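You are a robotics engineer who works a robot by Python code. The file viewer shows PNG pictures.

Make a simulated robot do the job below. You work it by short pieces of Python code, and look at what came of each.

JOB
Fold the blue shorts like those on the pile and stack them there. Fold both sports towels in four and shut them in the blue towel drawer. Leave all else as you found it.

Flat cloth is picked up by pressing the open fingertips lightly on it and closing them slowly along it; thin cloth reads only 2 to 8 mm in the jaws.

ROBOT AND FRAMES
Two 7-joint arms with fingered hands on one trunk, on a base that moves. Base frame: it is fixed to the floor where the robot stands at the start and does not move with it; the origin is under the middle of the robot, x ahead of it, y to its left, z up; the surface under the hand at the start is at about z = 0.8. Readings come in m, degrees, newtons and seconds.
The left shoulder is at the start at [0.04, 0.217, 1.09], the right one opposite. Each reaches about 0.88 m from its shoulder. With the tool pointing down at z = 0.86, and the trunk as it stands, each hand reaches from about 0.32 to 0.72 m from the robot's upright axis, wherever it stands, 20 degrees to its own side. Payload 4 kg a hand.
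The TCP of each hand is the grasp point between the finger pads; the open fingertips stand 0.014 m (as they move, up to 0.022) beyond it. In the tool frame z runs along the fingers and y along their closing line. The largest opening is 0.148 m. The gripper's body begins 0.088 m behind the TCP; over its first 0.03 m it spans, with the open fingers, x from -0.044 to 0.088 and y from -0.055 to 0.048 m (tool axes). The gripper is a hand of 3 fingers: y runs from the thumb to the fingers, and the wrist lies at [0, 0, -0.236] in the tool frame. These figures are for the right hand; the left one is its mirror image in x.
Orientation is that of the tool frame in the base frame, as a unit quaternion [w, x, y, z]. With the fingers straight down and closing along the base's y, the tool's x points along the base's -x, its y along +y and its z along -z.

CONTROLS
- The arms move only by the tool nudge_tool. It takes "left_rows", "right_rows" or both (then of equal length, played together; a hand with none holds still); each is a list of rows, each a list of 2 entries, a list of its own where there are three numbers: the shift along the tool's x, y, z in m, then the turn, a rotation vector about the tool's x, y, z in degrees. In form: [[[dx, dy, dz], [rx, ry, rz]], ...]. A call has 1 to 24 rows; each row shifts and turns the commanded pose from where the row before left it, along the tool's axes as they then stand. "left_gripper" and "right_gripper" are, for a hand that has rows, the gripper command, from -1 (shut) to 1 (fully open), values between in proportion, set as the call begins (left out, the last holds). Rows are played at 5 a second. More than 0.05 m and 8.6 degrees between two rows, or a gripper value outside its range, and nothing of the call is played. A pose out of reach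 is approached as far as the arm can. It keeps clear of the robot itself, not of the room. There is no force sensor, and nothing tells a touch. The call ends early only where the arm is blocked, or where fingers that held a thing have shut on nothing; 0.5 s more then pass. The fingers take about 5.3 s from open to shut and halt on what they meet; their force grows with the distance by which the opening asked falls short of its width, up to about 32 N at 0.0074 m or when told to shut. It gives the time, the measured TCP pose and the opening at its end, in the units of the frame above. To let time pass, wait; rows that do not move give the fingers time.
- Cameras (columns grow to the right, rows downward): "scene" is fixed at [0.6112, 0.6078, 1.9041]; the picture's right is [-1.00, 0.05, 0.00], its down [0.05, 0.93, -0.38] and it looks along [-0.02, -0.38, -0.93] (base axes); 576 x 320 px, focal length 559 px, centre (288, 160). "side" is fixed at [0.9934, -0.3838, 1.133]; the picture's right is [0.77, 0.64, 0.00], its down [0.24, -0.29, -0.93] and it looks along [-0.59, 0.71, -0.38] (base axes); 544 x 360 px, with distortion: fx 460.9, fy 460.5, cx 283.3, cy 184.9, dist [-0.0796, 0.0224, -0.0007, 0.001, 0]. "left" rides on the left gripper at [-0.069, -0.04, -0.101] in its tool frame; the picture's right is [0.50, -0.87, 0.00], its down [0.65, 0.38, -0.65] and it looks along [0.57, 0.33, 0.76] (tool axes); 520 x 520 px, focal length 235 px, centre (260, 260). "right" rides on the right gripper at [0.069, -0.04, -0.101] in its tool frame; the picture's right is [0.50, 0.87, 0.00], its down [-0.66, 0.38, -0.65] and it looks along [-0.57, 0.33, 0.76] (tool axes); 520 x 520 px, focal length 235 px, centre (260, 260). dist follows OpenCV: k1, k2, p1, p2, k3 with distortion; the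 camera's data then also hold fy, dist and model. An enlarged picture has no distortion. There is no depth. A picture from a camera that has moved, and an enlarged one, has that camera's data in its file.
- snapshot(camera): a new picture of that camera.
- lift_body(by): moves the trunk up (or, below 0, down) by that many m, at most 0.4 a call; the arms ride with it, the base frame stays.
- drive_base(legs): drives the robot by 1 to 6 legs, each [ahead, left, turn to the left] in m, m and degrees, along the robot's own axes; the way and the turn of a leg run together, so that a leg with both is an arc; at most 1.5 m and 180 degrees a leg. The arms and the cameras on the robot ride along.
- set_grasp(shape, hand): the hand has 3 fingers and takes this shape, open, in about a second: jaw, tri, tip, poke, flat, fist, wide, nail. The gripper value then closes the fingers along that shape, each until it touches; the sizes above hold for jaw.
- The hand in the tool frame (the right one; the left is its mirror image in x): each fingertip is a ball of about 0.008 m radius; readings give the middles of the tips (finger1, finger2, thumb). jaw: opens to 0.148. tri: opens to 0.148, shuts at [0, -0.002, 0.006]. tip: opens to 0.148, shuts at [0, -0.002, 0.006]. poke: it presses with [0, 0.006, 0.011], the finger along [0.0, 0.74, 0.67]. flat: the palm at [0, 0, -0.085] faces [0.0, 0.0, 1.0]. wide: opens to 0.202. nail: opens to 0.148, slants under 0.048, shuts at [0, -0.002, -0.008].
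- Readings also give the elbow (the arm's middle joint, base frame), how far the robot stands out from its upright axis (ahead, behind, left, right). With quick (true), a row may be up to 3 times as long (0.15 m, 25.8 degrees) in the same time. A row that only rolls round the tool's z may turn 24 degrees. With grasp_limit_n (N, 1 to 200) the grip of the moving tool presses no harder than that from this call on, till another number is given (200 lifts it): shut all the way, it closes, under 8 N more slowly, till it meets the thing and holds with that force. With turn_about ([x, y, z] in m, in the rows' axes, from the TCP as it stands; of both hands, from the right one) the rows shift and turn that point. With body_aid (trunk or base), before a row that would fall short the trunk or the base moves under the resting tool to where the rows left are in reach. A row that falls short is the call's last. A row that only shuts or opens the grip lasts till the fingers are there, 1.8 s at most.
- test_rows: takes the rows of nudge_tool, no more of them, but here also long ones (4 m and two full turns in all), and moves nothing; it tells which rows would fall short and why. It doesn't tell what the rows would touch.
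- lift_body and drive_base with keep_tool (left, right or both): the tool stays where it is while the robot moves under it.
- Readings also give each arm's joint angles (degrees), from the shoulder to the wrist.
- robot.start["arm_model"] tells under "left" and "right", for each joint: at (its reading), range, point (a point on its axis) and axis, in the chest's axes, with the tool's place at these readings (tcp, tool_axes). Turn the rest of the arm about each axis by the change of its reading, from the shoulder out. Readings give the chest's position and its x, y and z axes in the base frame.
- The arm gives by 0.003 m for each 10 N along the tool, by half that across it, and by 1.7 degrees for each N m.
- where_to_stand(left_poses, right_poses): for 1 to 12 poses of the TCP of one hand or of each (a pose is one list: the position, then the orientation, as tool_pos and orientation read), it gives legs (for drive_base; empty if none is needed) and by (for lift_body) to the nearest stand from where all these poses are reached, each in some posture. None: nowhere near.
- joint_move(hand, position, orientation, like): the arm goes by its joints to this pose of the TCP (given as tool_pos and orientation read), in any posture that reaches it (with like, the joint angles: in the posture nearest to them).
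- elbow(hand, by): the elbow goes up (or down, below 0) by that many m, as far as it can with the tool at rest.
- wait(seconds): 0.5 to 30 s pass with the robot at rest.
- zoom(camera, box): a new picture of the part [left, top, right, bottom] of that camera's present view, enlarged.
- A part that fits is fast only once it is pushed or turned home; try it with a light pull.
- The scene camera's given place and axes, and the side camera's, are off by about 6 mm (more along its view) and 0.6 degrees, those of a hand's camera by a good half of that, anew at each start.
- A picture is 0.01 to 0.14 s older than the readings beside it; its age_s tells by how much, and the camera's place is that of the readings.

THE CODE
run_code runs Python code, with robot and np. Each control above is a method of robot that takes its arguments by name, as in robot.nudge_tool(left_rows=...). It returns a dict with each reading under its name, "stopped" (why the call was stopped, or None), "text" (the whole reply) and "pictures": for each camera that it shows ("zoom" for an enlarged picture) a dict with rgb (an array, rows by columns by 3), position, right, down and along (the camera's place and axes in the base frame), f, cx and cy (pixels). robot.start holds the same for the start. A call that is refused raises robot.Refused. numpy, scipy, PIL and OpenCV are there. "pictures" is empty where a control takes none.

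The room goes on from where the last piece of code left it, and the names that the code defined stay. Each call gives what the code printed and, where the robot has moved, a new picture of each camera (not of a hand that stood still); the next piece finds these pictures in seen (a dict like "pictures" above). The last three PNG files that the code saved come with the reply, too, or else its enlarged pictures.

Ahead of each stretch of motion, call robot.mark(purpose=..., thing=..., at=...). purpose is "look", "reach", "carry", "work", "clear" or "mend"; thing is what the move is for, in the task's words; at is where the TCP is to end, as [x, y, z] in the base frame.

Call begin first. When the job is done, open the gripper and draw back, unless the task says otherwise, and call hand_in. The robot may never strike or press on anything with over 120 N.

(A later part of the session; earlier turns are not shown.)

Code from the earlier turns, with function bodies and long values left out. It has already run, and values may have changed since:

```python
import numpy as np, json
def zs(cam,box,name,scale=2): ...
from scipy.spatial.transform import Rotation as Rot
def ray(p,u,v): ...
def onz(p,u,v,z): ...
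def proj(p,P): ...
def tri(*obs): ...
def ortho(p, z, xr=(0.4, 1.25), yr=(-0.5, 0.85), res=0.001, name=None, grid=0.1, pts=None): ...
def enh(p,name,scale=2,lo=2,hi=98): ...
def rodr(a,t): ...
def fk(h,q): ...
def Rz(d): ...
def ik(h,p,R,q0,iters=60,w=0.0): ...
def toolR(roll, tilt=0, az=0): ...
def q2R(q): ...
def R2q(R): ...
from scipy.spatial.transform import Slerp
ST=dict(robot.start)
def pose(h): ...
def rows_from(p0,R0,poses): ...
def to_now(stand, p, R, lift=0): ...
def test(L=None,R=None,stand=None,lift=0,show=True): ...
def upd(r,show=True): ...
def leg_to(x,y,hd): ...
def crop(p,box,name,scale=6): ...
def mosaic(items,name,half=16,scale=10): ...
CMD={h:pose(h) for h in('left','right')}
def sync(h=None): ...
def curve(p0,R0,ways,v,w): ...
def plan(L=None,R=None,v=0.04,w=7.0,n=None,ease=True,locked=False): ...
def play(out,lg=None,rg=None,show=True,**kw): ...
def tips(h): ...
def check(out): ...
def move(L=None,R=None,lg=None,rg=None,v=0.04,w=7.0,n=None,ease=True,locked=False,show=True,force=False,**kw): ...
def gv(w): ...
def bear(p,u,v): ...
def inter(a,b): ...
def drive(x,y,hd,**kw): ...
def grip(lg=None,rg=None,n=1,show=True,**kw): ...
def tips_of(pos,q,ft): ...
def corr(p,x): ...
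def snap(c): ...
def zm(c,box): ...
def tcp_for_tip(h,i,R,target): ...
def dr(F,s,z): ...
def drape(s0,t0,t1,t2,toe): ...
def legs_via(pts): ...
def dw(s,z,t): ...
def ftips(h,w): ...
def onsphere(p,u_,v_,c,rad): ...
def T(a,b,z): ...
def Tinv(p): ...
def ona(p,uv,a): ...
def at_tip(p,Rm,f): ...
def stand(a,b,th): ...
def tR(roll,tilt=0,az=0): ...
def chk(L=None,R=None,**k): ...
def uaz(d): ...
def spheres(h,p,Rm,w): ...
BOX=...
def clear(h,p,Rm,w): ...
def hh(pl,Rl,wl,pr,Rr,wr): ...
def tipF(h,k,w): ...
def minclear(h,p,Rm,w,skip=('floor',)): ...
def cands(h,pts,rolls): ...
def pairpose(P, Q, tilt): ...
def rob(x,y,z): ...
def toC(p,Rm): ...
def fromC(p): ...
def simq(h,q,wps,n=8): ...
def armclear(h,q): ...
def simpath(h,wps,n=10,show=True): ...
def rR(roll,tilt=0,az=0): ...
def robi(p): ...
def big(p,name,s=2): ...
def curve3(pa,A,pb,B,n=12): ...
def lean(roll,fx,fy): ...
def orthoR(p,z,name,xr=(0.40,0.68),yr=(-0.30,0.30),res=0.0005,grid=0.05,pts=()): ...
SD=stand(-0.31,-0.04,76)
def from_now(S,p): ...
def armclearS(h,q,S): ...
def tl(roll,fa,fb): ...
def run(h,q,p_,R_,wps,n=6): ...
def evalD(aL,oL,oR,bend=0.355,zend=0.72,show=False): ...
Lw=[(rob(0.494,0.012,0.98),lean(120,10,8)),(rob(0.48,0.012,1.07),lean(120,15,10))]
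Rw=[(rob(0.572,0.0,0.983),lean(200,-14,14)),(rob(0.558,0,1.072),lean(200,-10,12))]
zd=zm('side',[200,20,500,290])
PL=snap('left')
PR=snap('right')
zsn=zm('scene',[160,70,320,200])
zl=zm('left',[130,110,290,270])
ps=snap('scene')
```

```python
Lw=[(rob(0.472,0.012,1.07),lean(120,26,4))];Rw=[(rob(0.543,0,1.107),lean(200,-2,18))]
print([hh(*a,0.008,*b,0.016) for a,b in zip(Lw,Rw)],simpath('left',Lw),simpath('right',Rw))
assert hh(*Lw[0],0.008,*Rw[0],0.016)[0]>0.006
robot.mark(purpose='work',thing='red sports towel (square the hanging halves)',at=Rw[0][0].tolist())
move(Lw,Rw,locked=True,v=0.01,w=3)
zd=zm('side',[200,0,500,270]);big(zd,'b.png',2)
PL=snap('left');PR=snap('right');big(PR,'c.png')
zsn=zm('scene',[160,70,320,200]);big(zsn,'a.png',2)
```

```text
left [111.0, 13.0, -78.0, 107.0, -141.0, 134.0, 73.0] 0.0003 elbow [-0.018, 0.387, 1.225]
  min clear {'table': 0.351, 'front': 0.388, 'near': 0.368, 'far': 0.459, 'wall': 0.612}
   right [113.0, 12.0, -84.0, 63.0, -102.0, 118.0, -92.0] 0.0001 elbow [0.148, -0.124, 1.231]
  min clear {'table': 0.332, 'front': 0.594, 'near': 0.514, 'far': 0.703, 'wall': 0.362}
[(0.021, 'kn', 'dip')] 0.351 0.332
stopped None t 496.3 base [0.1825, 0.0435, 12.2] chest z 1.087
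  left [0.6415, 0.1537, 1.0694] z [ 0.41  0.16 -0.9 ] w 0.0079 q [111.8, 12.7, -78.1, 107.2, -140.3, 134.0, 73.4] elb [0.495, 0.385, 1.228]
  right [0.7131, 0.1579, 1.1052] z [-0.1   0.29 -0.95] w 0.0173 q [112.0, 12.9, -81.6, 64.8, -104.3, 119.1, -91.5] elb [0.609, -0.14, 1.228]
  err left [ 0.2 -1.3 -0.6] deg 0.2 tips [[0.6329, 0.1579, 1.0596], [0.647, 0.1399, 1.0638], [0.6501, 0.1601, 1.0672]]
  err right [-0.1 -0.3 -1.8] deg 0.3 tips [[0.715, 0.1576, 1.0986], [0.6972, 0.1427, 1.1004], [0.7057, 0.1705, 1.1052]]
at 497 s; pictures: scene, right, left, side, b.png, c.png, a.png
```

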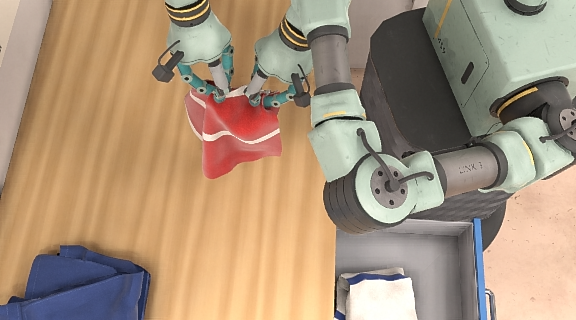

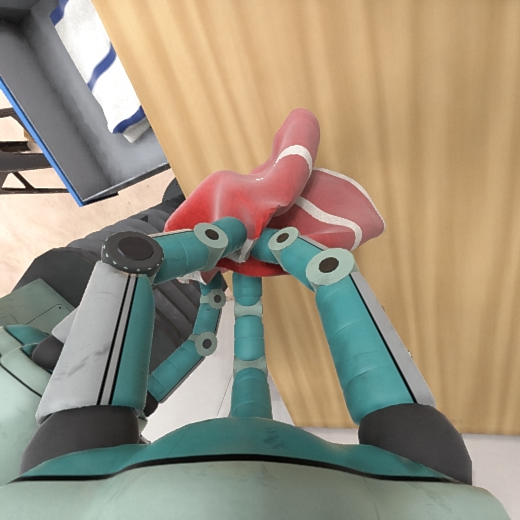

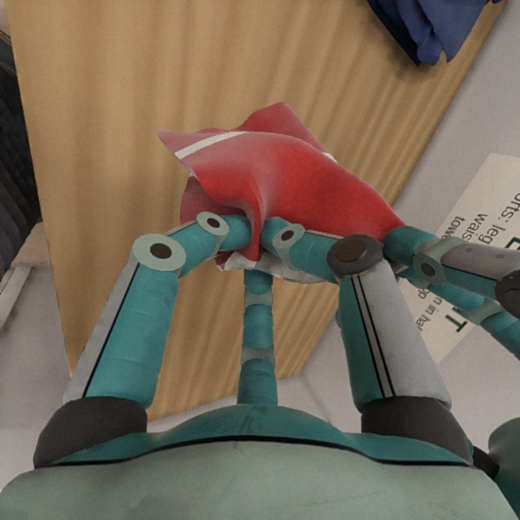

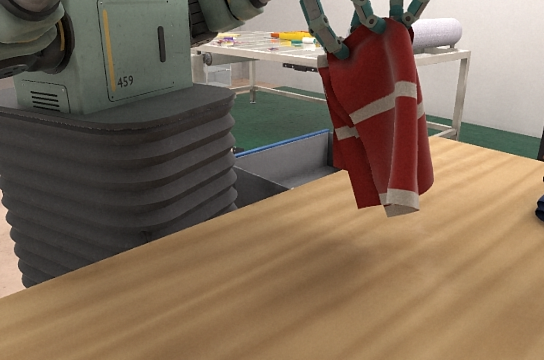

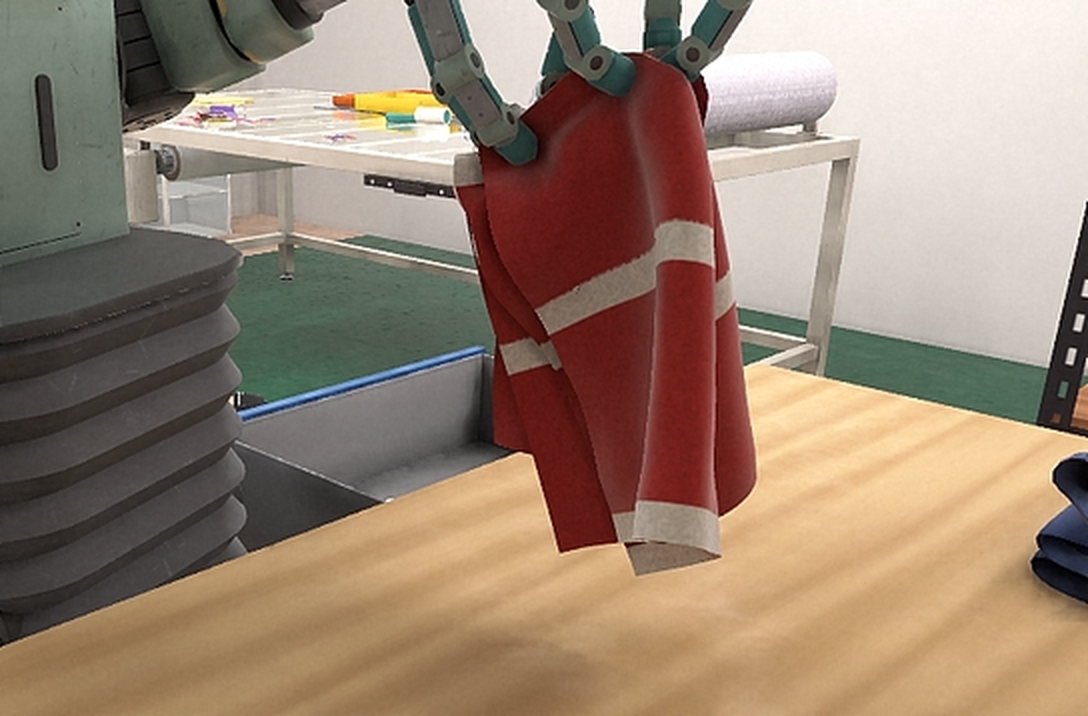

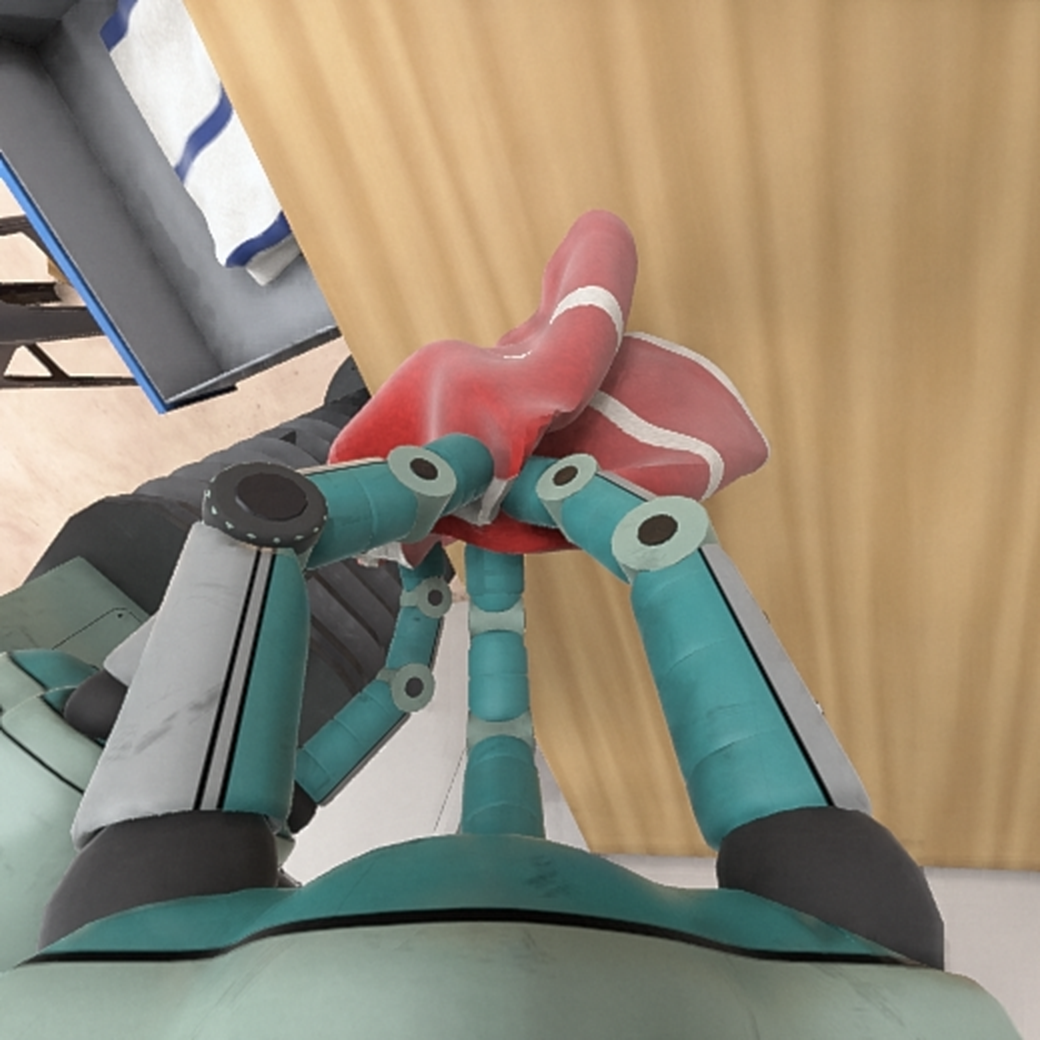

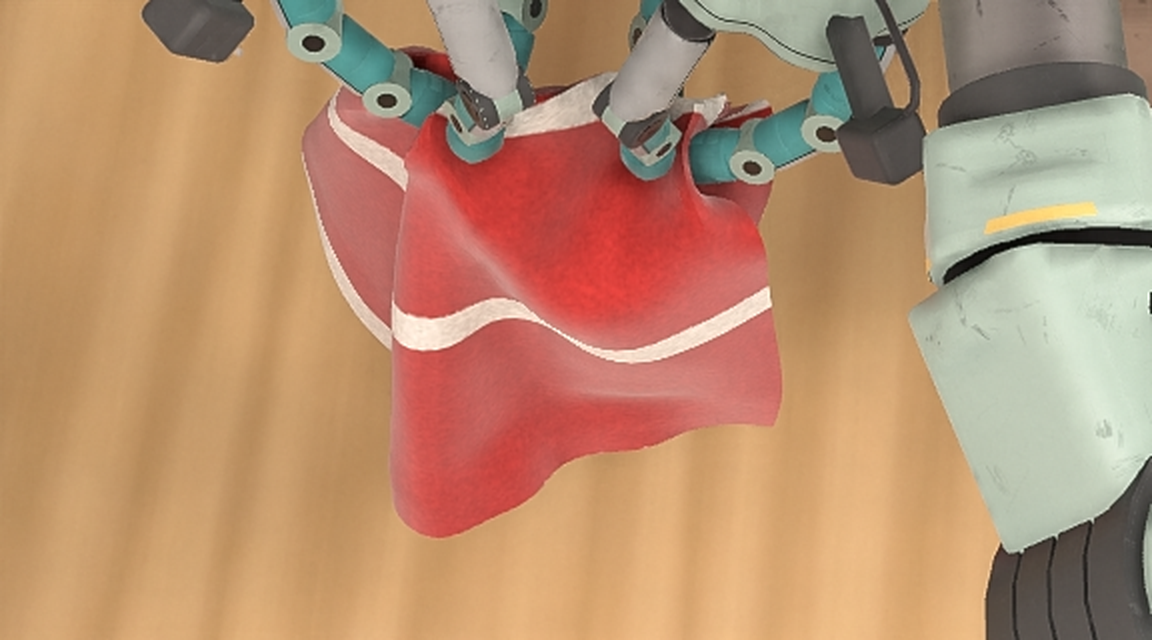

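```python
ps=snap('scene');big(PL,'a.png')
for nme,obs in [('white fold corner',[(zd,690/2,545/2),(PR,770/2,452/2)]),('red outer open',[(zd,496/2,445/2),(PL,159,130),(zsn,775/2,425/2)]),('red fold corner',[(PR,600/2,210/2),(zsn,420/2,533/2),(zd,750/2,490/2)]),('red fold stripe',[(PR,615/2,320/2),(zsn,394/2,325/2),(zd,733/2,290/2)]),('white fold stripe',[(zd,700/2,243/2),(PR,715/2,480/2)])]:
    X,r_=tri(*obs);print(nme,robi(X).round(3),np.round(r_,4))
for u,v in [(559,552),(637,575),(615,540),(720,556)]:
    print(u,v,[robi(onz(zd,u/2,v/2,z)).round(3).tolist() for z in (0.83,0.84,0.85,0.86,0.87)])
```

```text
white fold corner [ 0.603 -0.109  0.912] [0.0015 0.0015]
red outer open [0.45  0.048 0.881] [0.0015 0.0016 0.0001]
red fold corner [0.596 0.062 0.879] [0.0066 0.0058 0.0033]
red fold stripe [0.581 0.019 0.996] [0.0036 0.0027 0.0012]
white fold stripe [ 0.58  -0.055  1.032] [0.0003 0.0003]
559 552 [[0.5, 0.025, 0.83], [0.506, 0.005, 0.84], [0.513, -0.016, 0.85], [0.519, -0.036, 0.86], [0.526, -0.057, 0.87]]
637 575 [[0.549, 0.017, 0.83], [0.554, -0.003, 0.84], [0.559, -0.023, 0.85], [0.564, -0.043, 0.86], [0.569, -0.063, 0.87]]
615 540 [[0.524, 0.057, 0.83], [0.529, 0.036, 0.84], [0.535, 0.014, 0.85], [0.541, -0.007, 0.86], [0.547, -0.029, 0.87]]
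720 556 [[0.584, 0.065, 0.83], [0.588, 0.043, 0.84], [0.592, 0.022, 0.85], [0.596, -0.0, 0.86], [0.599, -0.022, 0.87]]
at 497 s; pictures: a.png
```

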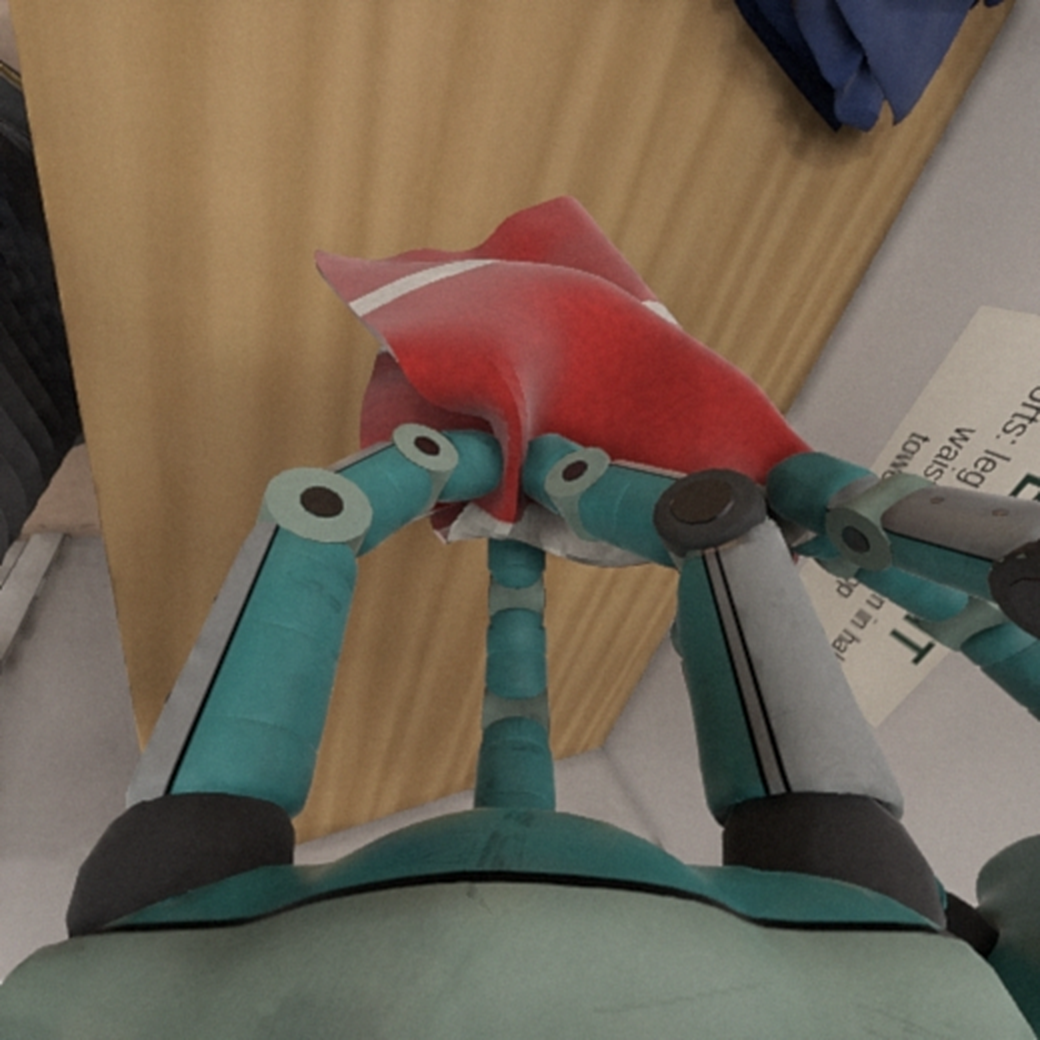

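```python
def pairT(ac,bc,zc,psi,lead,phi,oL,oR,half=0.0365):
    # psi: turn of the hand line in the table frame; lead: right pinch ahead along the cloth
    e=np.array([np.cos(np.radians(psi)),np.sin(np.radians(psi)),0]);nb=np.array([-e[1],e[0],0])
    up=np.cos(np.radians(phi))*np.array([0,0,1.])-np.sin(np.radians(phi))*nb
    c=np.array([ac,bc,zc]);pl=c-half*e+0.006*nb*np.cos(np.radians(phi))-lead/2*up;pr=c+half*e-0.006*nb*np.cos(np.radians(phi))+lead/2*up
    f=lambda o:tR(o[0]+psi,np.hypot(o[1],o[2]),np.degrees(np.arctan2(o[2],o[1]))+psi)
    return (T(*pl),f(oL)),(T(*pr),f(oR))
for oL,oR in [((120,22,6),(228,-6,16)),((125,22,6),(228,-8,16)),((135,22,6),(228,-8,16)),((135,20,8),(222,-10,16))]:
    A_=pairT(-0.14,0.47,1.10,10,0.026,0,oL,oR);B_=pairT(-0.125,0.365,0.725,10,0.024,85,oL,oR);M_=pairT(-0.165,0.59,0.95,10,0.026,0,oL,oR)
    print(oL,oR,[hh(*X_[0],0.008,*X_[1],0.016) for X_ in (A_,B_)],hh(*B_[0],0.04,*B_[1],0.04),minclear('left',*B_[0],0.04),minclear('right',*B_[1],0.04))
    for i,h in enumerate(('left','right')):
        Q,em=run(h,np.array(ST[h+'_joint angles']),*CMD[h],[to_now(SD,*X_[i]) for X_ in (A_,M_,B_)])
        print('   ',h,round(em,4),[q.round(0).tolist() for q in Q],[round(armclearS(h,q,SD)[0],3) for q in Q])
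print(robi(to_now(SD,*A_[0])[0]),robi(to_now(SD,*A_[1])[0]))
```

```text
(120, 22, 6) (228, -6, 16) [(0.008, 'kn', 'kn'), (0.007, 'kn', 'kn')] (0.002, 'kn', 'kn') 0.021 0.006
    left 0.0003 [[106.0, 19.0, -74.0, 90.0, -118.0, 110.0, 3.0], [91.0, 21.0, -78.0, 75.0, -122.0, 95.0, -11.0], [66.0, 19.0, -90.0, 114.0, -156.0, 90.0, 33.0]] [0.395, 0.322, 0.112]
    right 0.0002 [[113.0, 24.0, -80.0, 83.0, -115.0, 117.0, -49.0], [97.0, 11.0, -83.0, 59.0, -121.0, 101.0, -54.0], [68.0, 41.0, -89.0, 121.0, -147.0, 87.0, -15.0]] [0.332, 0.268, 0.1]
(125, 22, 6) (228, -8, 16) [(0.013, 'kn', 'kn'), (0.012, 'kn', 'kn')] (0.007, 'kn', 'kn') 0.021 0.006
    left 0.0003 [[106.0, 19.0, -73.0, 90.0, -119.0, 111.0, 8.0], [90.0, 21.0, -77.0, 75.0, -123.0, 95.0, -6.0], [66.0, 19.0, -89.0, 114.0, -157.0, 90.0, 38.0]] [0.393, 0.322, 0.112]
    right 0.0002 [[112.0, 25.0, -79.0, 82.0, -114.0, 117.0, -49.0], [97.0, 11.0, -82.0, 59.0, -120.0, 100.0, -55.0], [67.0, 42.0, -87.0, 120.0, -145.0, 85.0, -17.0]] [0.329, 0.265, 0.097]
(135, 22, 6) (228, -8, 16) [(0.019, 'kn', 'kn'), (0.02, 'kn', 'kn')] (0.015, 'dip', 'dip') 0.024 0.006
    left 0.0003 [[105.0, 19.0, -71.0, 90.0, -121.0, 112.0, 17.0], [89.0, 21.0, -75.0, 75.0, -125.0, 97.0, 3.0], [64.0, 19.0, -88.0, 114.0, -158.0, 92.0, 46.0]] [0.39, 0.319, 0.112]
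    right 0.0002 [[112.0, 25.0, -79.0, 82.0, -114.0, 117.0, -49.0], [97.0, 11.0, -82.0, 59.0, -120.0, 100.0, -55.0], [67.0, 42.0, -87.0, 120.0, -145.0, 85.0, -17.0]] [0.329, 0.265, 0.097]
(135, 20, 8) (222, -10, 16) [(0.02, 'kn', 'kn'), (0.019, 'kn', 'kn')] (0.014, 'dip', 'dip') 0.024 0.007
    left 0.0002 [[107.0, 18.0, -73.0, 90.0, -122.0, 113.0, 17.0], [91.0, 20.0, -77.0, 76.0, -126.0, 97.0, 5.0], [66.0, 18.0, -90.0, 113.0, -159.0, 94.0, 47.0]] [0.393, 0.322, 0.116]
    right 0.0002 [[111.0, 25.0, -77.0, 82.0, -114.0, 116.0, -43.0], [96.0, 12.0, -81.0, 58.0, -119.0, 100.0, -50.0], [65.0, 43.0, -85.0, 120.0, -143.0, 84.0, -13.0]] [0.325, 0.261, 0.094]
[ 0.52661293 -0.00578528  1.087     ] [ 0.54534216 -0.07735494  1.113     ]
at 497 s; pictures: none, as the robot has not moved
```

```python
oL=(130,22,6);oR=(226,-8,16)
Lw=[];Rw=[]
for s,psi in [(0.33,54),(0.67,32),(1,10)]:
    X_=pairT(-0.193+s*0.04,0.454+s*0.02,1.09+0.005*s,psi,0.035-0.011*s,0,(120+10*s,26-4*s,4+2*s),(200+26*s,-2-6*s,18-2*s))
    Lw.append(to_now(SD,*X_[0]));Rw.append(to_now(SD,*X_[1]))
out=plan(Lw,Rw,locked=True,v=0.02,w=5)
print(min(hh(*a,0.008,*b,0.016)[0] for a,b in zip(out['left'],out['right'])),[round(float(np.linalg.norm(a[0]-b[0])),3) for a,b in zip(out['left'],out['right'])])
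assert simpath('left',Lw,show=False)>0.05 and simpath('right',Rw,show=False)>0.05
robot.mark(purpose='carry',thing='red sports towel to the blue towel drawer',at=T(-0.125,0.365,0.725).tolist())
move(Lw,Rw,locked=True,v=0.02,w=5)
legs=legs_via([stand(-0.308,-0.025,38),SD]);print(legs)
r=upd(robot.drive_base(legs=legs));sync()
ps=snap('scene');pd=snap('side');PL=snap('left');PR=snap('right');big(ps,'a.png');big(PL,'b.png');big(PR,'c.png')
print(Tinv(pose('left')[0]),Tinv(pose('right')[0]),SD)
```

```text
0.015 [0.081, 0.081, 0.081, 0.081, 0.08, 0.08, 0.08, 0.079, 0.079, 0.078, 0.078, 0.078, 0.078]
stopped None t 500.7 base [0.1825, 0.0435, 12.2] chest z 1.087
  left [0.6964, 0.1608, 1.0816] z [ 0.3  -0.24 -0.92] w 0.0079 q [105.7, 20.8, -72.5, 92.6, -119.3, 111.0, 13.2] elb [0.485, 0.435, 1.192]
  right [0.7299, 0.0961, 1.1058] z [ 0.14  0.27 -0.95] w 0.0173 q [112.0, 24.1, -78.8, 83.6, -113.9, 115.4, -44.4] elb [0.607, -0.212, 1.223]
  err left [ 0.1 -1.8 -1.4] deg 0.2 tips [[0.6934, 0.1685, 1.0731], [0.689, 0.1457, 1.0776], [0.7054, 0.1586, 1.0796]]
  err right [ 0.2 -0.5 -1.2] deg 0.2 tips [[0.7314, 0.0946, 1.0993], [0.7107, 0.0931, 1.0999], [0.7324, 0.1105, 1.1057]]
[[-0.030142527817172245, -0.02756198120892683, 19.900000000000002], [-0.013923117506423261, -0.006612777505564125, 37.99999999999999]]
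stopped None t 504.3 base [0.1657, -0.0104, 70.7] chest z 1.087
  left [0.3302, 0.4894, 1.0816] z [ 0.36  0.13 -0.92] w 0.0079 q [105.7, 20.8, -72.5, 92.6, -119.3, 111.0, 13.1] elb [-0.014, 0.453, 1.191]
  right [0.4028, 0.4842, 1.1061] z [-0.16  0.26 -0.95] w 0.0155 q [112.0, 24.1, -78.8, 83.6, -113.9, 115.4, -44.3] elb [0.602, 0.219, 1.223]
[-0.19334493  0.47202599  1.0816    ] [-0.12059499  0.47431628  1.1061    ] (0.16153042522218608, -0.007922426280640459, 70.1)
at 505 s; pictures: scene, right, left, side, a.png, b.png, c.png
```

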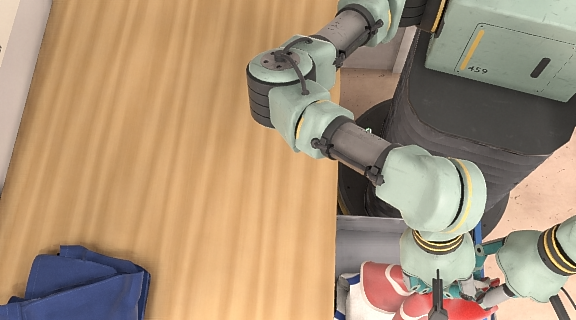

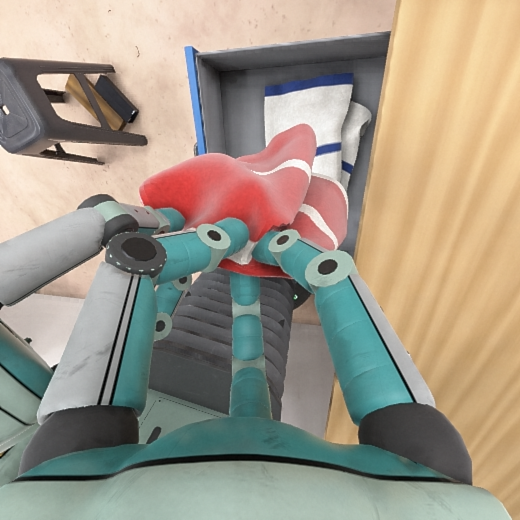

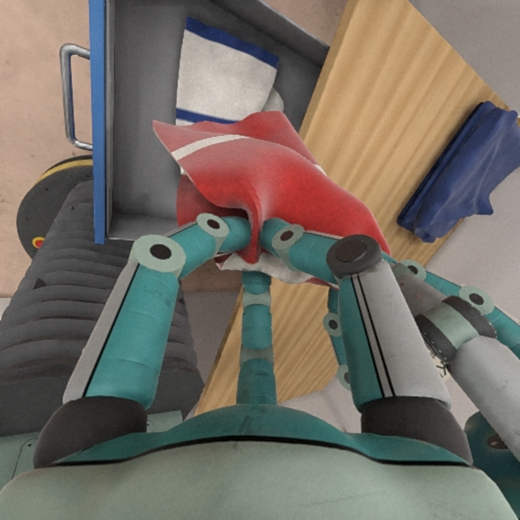

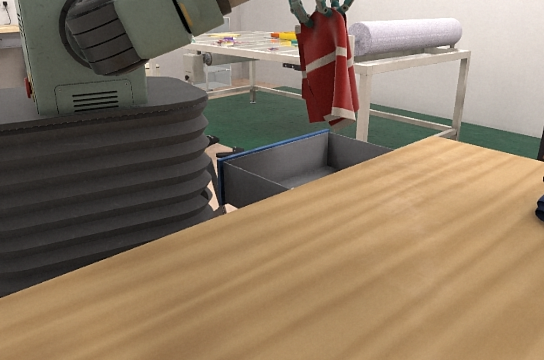

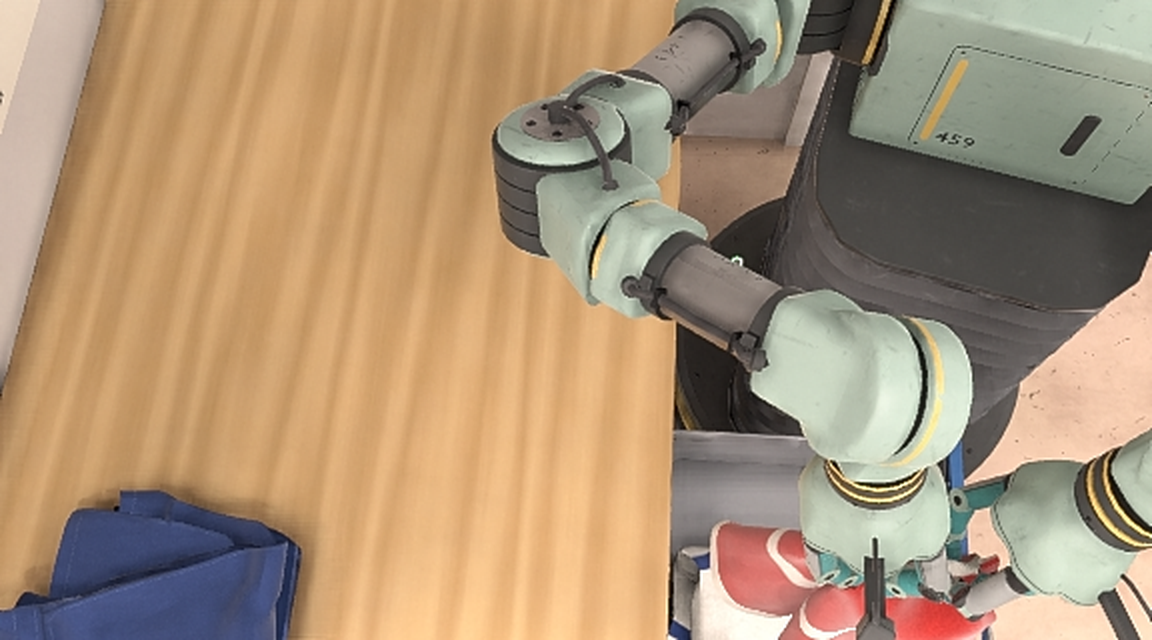

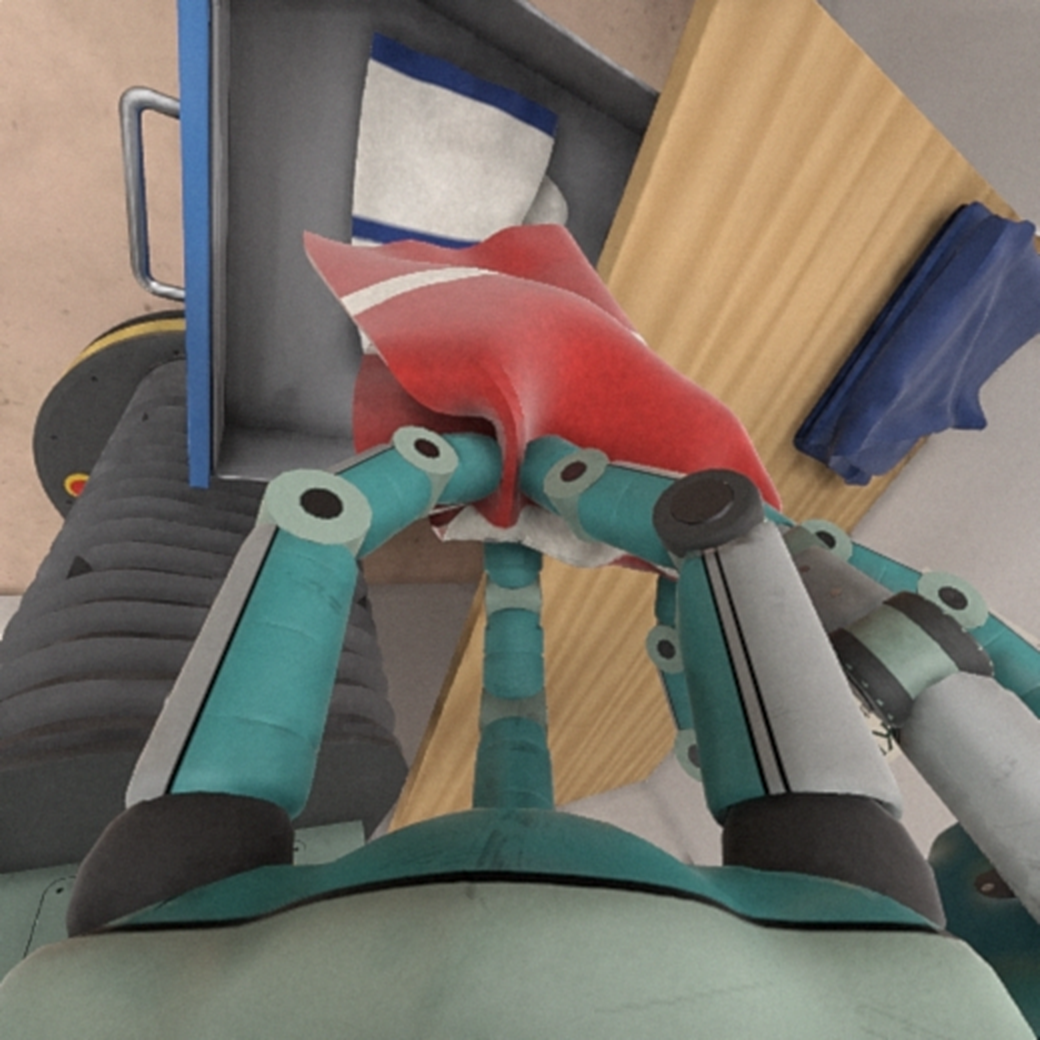

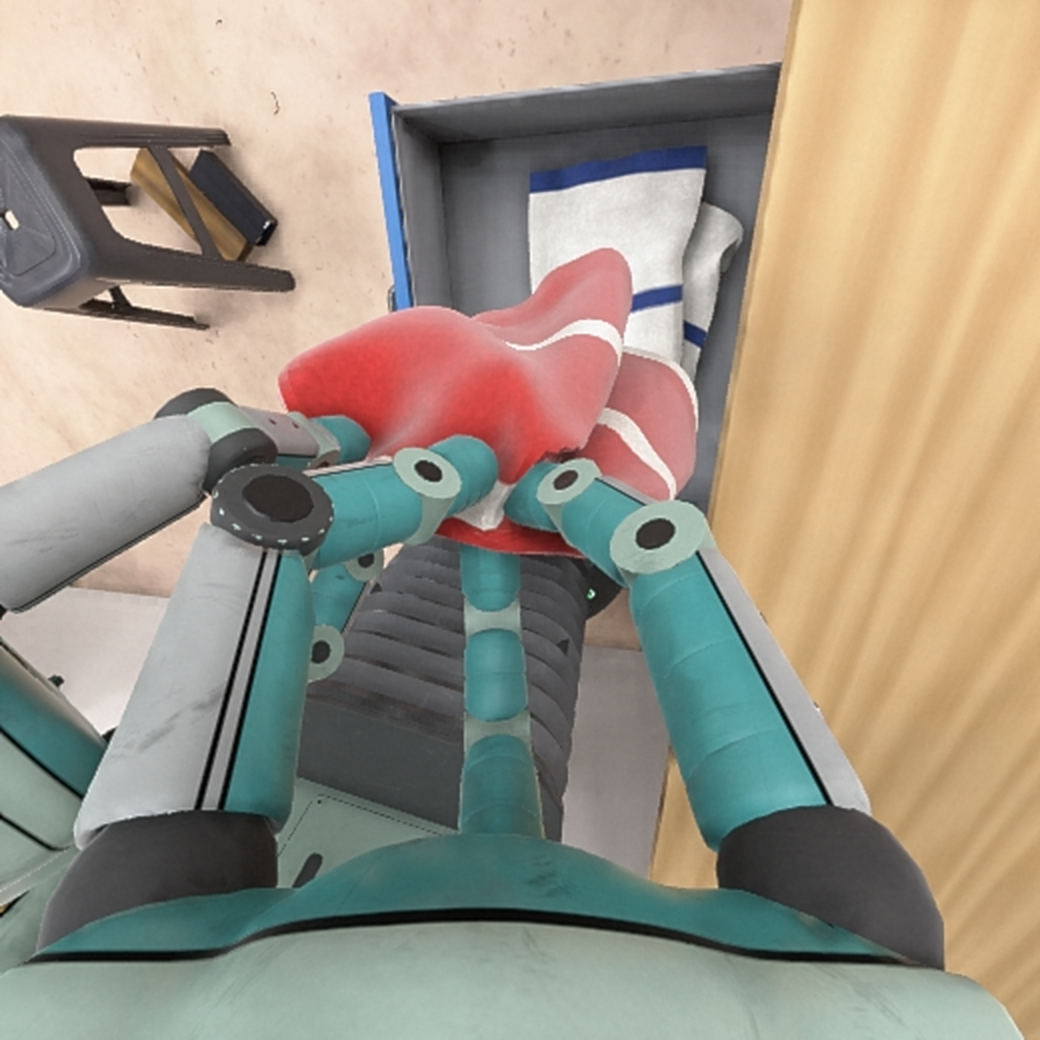

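```python
zd=zm('side',[250,0,410,150]);big(zd,'a.png',2)
zsn=zm('scene',[330,230,530,320]);big(zsn,'b.png',2)
for nme,obs in [('wt far -a',[(PL,373/2,33/2),(PR,530/2,171/2)]),('wt far +a',[(PL,557/2,115/2),(PR,705/2,147/2)]),('red outer open',[(PL,304/2,233/2),(pd,297,36)]),('red fold corner',[(PL,560/2,226/2),(PR,612/2,249/2)]),('white fold corner',[(PR,695/2,420/2),(ps,712/2,535/2)])]:
    X,r_=tri(*obs);print(nme,Tinv(X).round(3),np.round(r_,4))
```

```text
wt far -a [-0.194  0.622  0.674] [0.0007 0.0007]
wt far +a [-0.036  0.63   0.68 ] [0.0016 0.0016]
red outer open [-0.257  0.507  1.041] [0.0114 0.0114]
red fold corner [-0.106  0.544  0.886] [0.0005 0.0005]
white fold corner [-0.037  0.41   0.822] [0.013 0.013]
at 506 s; pictures: a.png, b.png
```

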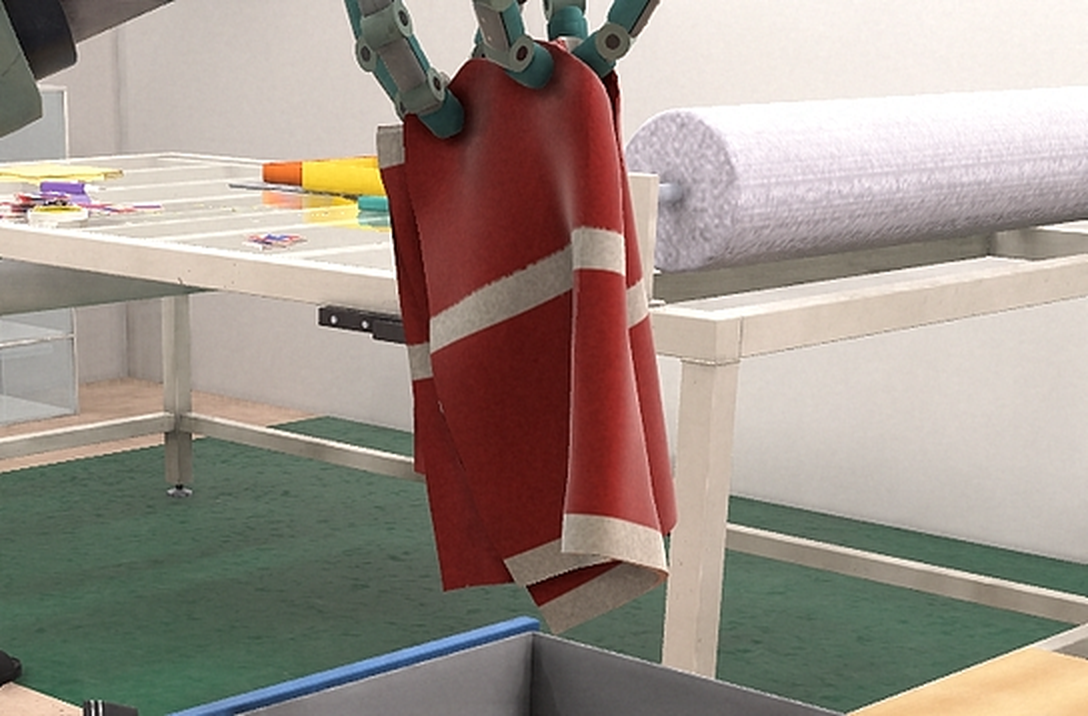

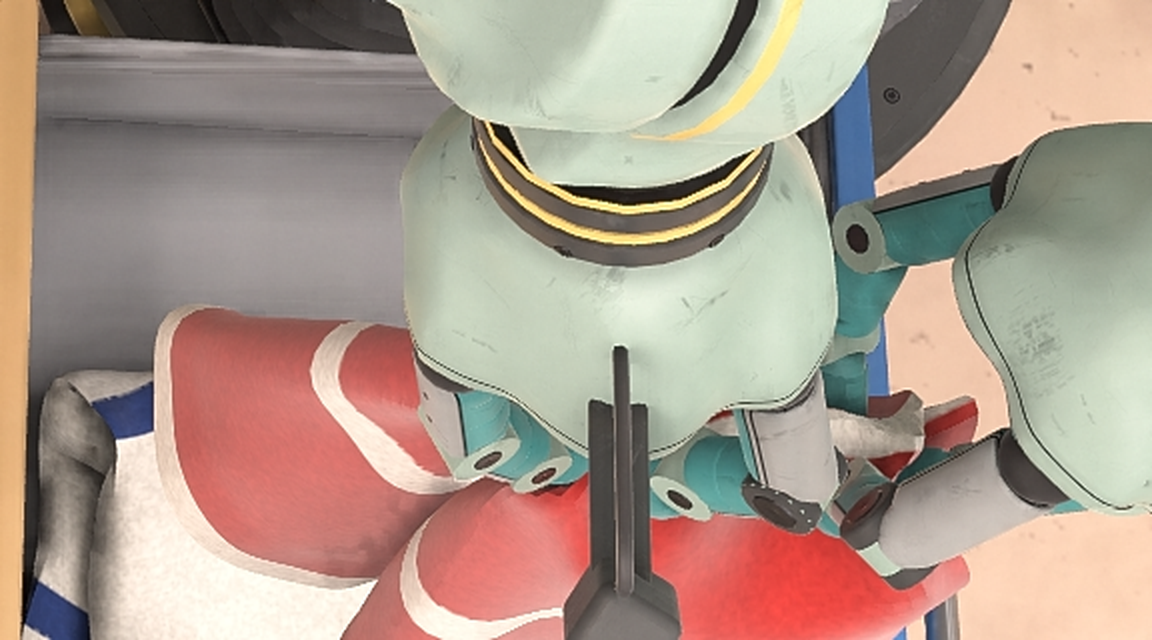

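```python
oL=(130,20,-18);oR=(226,-8,36)
A_=pairT(-0.15,0.56,1.04,8,0.010,0,oL,oR);M_=pairT(-0.15,0.59,0.93,8,0.010,0,oL,oR)
print(hh(*A_[0],0.008,*A_[1],0.016),simpath('left',[A_[0],M_[0]]),simpath('right',[A_[1],M_[1]]))
move([A_[0]],[A_[1]],locked=True,v=0.018,w=4)
ps=snap('scene');pd=snap('side');PL=snap('left');PR=snap('right');big(PL,'b.png');big(PR,'c.png')
zd=zm('side',[260,20,420,170]);big(zd,'a.png',2)
```

```text
left [103.0, 5.0, -84.0, 32.0, -106.0, 125.0, -39.0] 0.0002 elbow [-0.427, 0.397, 1.174]
   left [94.0, -1.0, -85.0, 16.0, -107.0, 118.0, -49.0] 0.0003 elbow [-0.388, 0.395, 1.114]
  min clear {'table': 0.374, 'front': 0.283, 'near': 0.31, 'far': 0.308, 'wall': 0.786}
   right [98.0, 27.0, -74.0, 91.0, -129.0, 92.0, -30.0] 0.0 elbow [0.126, 0.245, 1.14]
   right [86.0, 25.0, -76.0, 88.0, -135.0, 82.0, -28.0] 0.0002 elbow [0.12, 0.253, 1.069]
  min clear {'table': 0.201, 'front': 0.353, 'near': 0.239, 'far': 0.345, 'wall': 0.644}
(0.028, 'dip', 'dip') 0.283 0.201
stopped None t 508.5 base [0.1658, -0.0105, 70.7] chest z 1.087
  left [0.3471, 0.5796, 1.0357] z [ 0.35 -0.29 -0.89] w 0.0079 q [103.4, 5.8, -83.6, 33.6, -105.1, 123.8, -37.1] elb [0.083, 0.44, 1.176]
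  right [0.419, 0.5673, 1.0453] z [-0.15  0.58 -0.8 ] w 0.0144 q [98.3, 27.4, -74.7, 92.0, -128.9, 92.2, -29.1] elb [0.626, 0.227, 1.144]
  err left [1.4 2.5 0.7] deg 0.3 tips [[0.3381, 0.5787, 1.0255], [0.3502, 0.5629, 1.0365], [0.3544, 0.584, 1.0314]]
  err right [-0.1 -0.5  0.3] deg 0.2 tips [[0.4208, 0.5693, 1.0384], [0.4067, 0.5537, 1.0352], [0.4093, 0.5762, 1.049]]
at 510 s; pictures: scene, right, left, side, b.png, c.png, a.png
```

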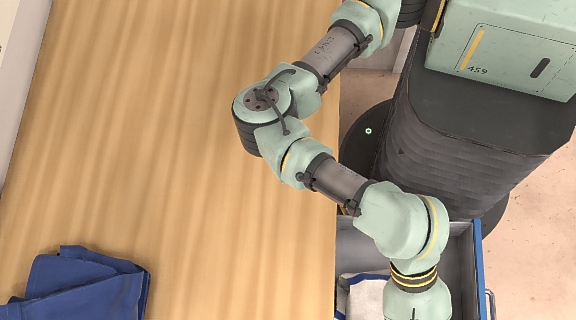

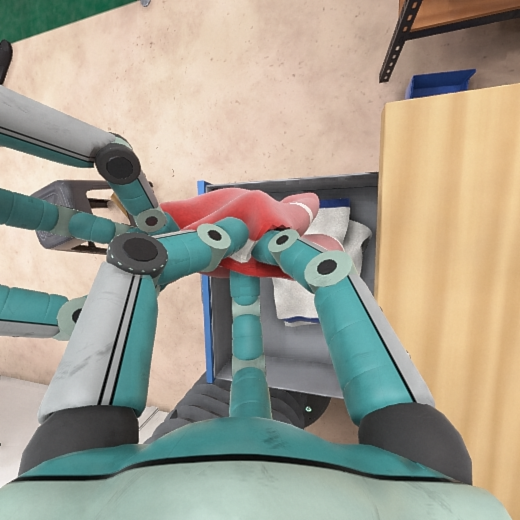

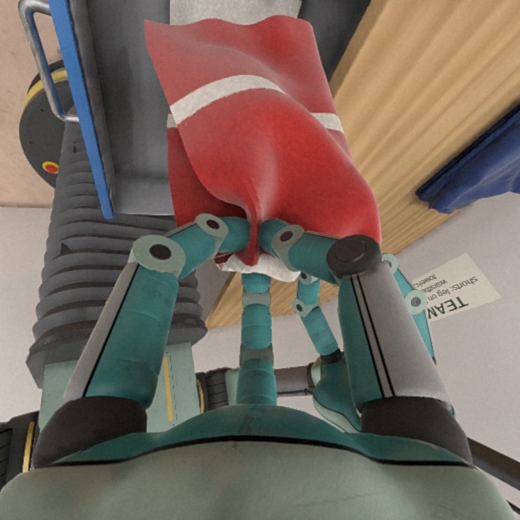

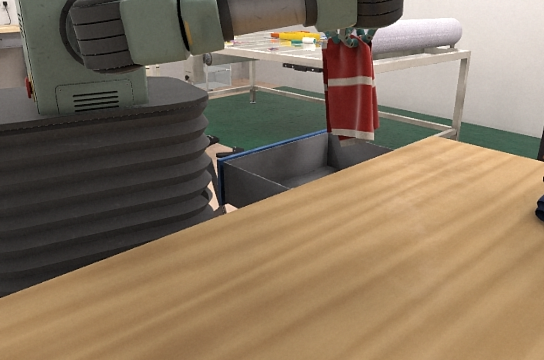

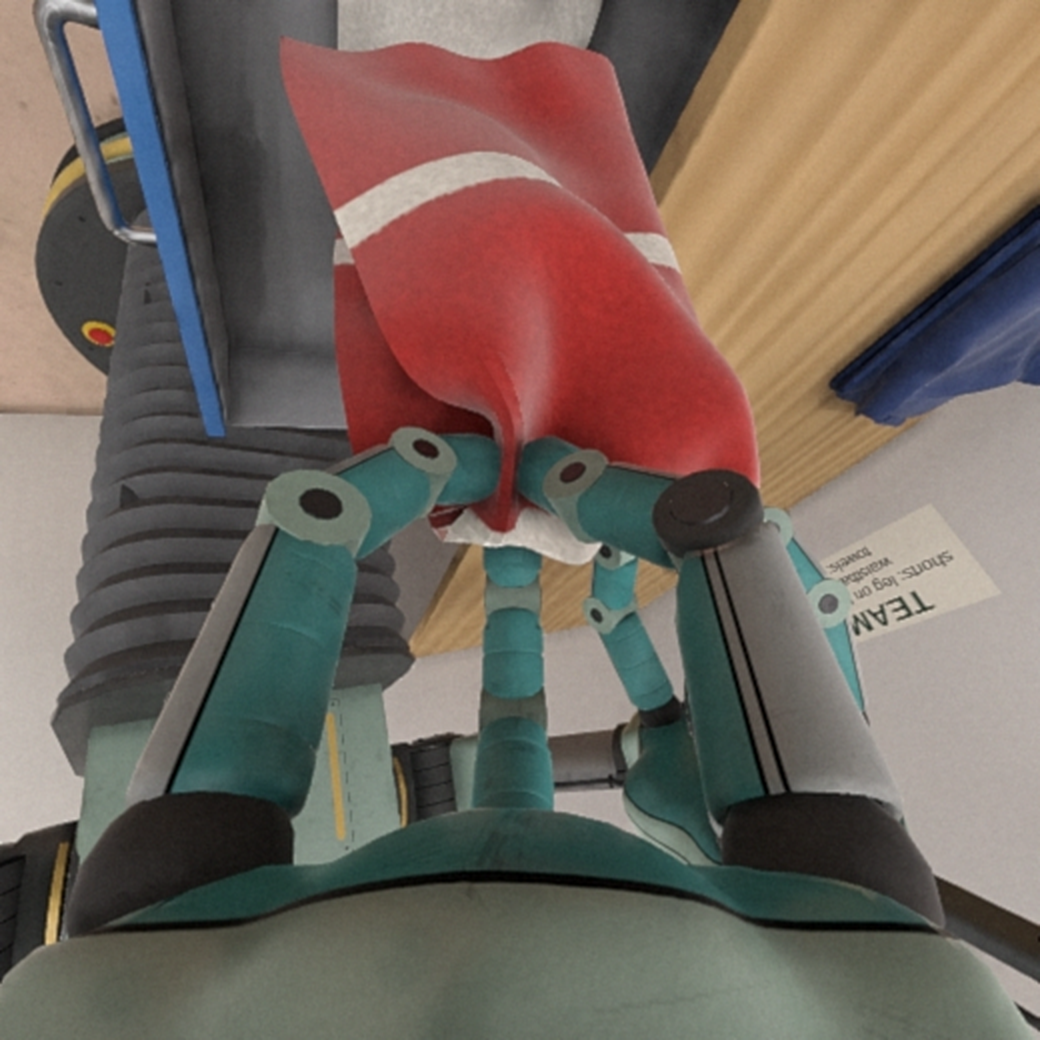

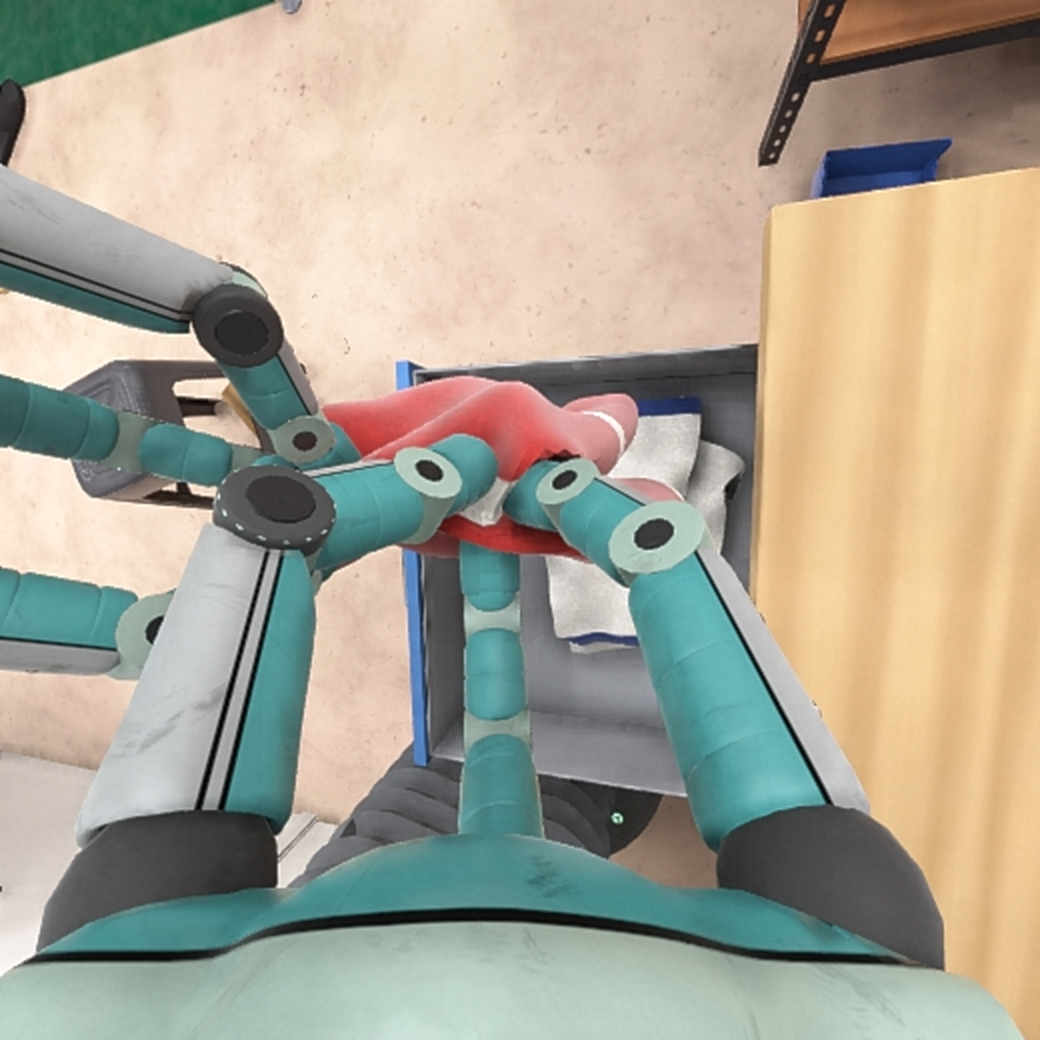

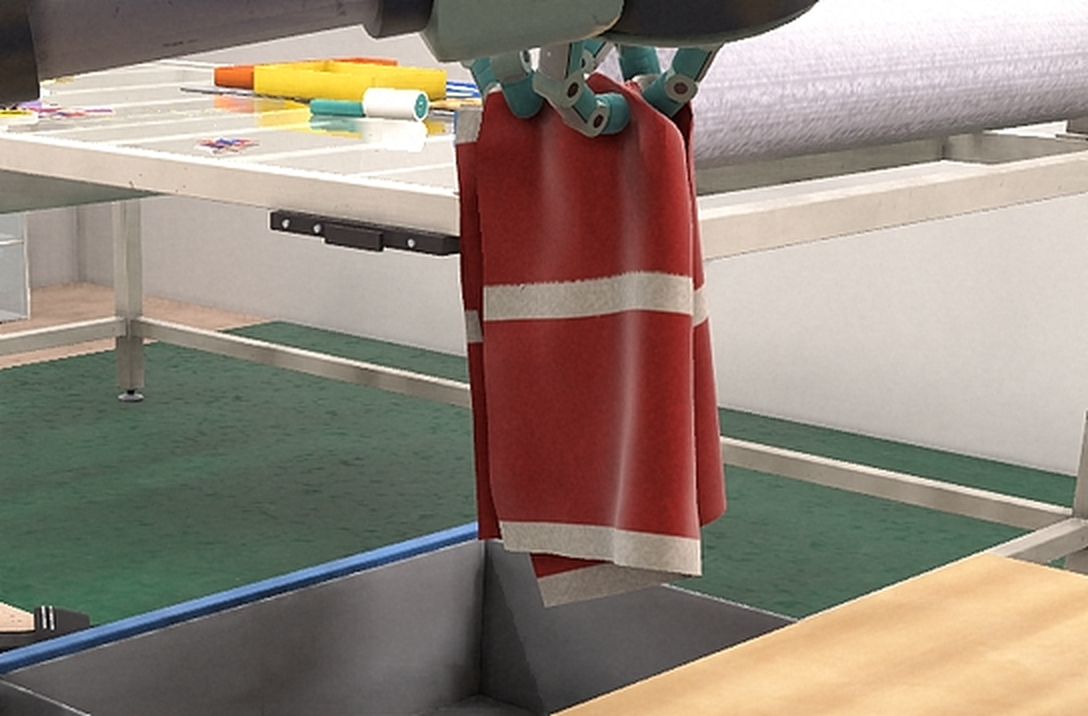

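```python
for nme,obs in [('red fold corner',[(PL,612/2,62/2),(PR,634/2,405/2),(zd,724/2,512/2)]),('white fold corner',[(PR,678/2,492/2),(zd,700/2,574/2)]),('red fold stripe',[(PL,672/2,252/2),(PR,622/2,430/2),(zd,706/2,305/2)])]:
    X,r_=tri(*obs);print(nme,Tinv(X).round(3),np.round(r_,4))
def onb(p,u,v,b):
    o,d=ray(p,u,v);o_=Tinv(o);d_=Tinv(o+d)-o_;return o_+d_*(b-o_[1])/d_[1]
for nme,u,v in [('white outer open',503,548),('white inner open',545,607),('red inner open',479,539),('white fold',700,574)]:
    print(nme,[onb(zd,u/2,v/2,b).round(3).tolist() for b in (0.50,0.53,0.56,0.59)])
print('red outer open',[Tinv(onz(PL,281/2,37/2,z)).round(3).tolist() for z in (0.82,0.83,0.84,0.85)])
```

```text
red fold corner [-0.09   0.612  0.826] [0.0031 0.0046 0.0036]
white fold corner [-0.057  0.548  0.815] [0.0029 0.0029]
red fold stripe [-0.092  0.587  0.937] [0.0032 0.0032 0.0031]
white outer open [[-0.142, 0.5, 0.82], [-0.167, 0.53, 0.808], [-0.192, 0.56, 0.797], [-0.217, 0.59, 0.786]]
white inner open [[-0.113, 0.5, 0.795], [-0.137, 0.53, 0.783], [-0.161, 0.56, 0.77], [-0.185, 0.59, 0.758]]
red inner open [[-0.159, 0.5, 0.821], [-0.184, 0.53, 0.81], [-0.21, 0.56, 0.798], [-0.236, 0.59, 0.787]]
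white fold [[-0.02, 0.5, 0.832], [-0.041, 0.53, 0.822], [-0.062, 0.56, 0.811], [-0.082, 0.59, 0.8]]
red outer open [[-0.233, 0.58, 0.82], [-0.234, 0.583, 0.83], [-0.234, 0.586, 0.84], [-0.234, 0.589, 0.85]]
at 510 s; pictures: none, as the robot has not moved
```

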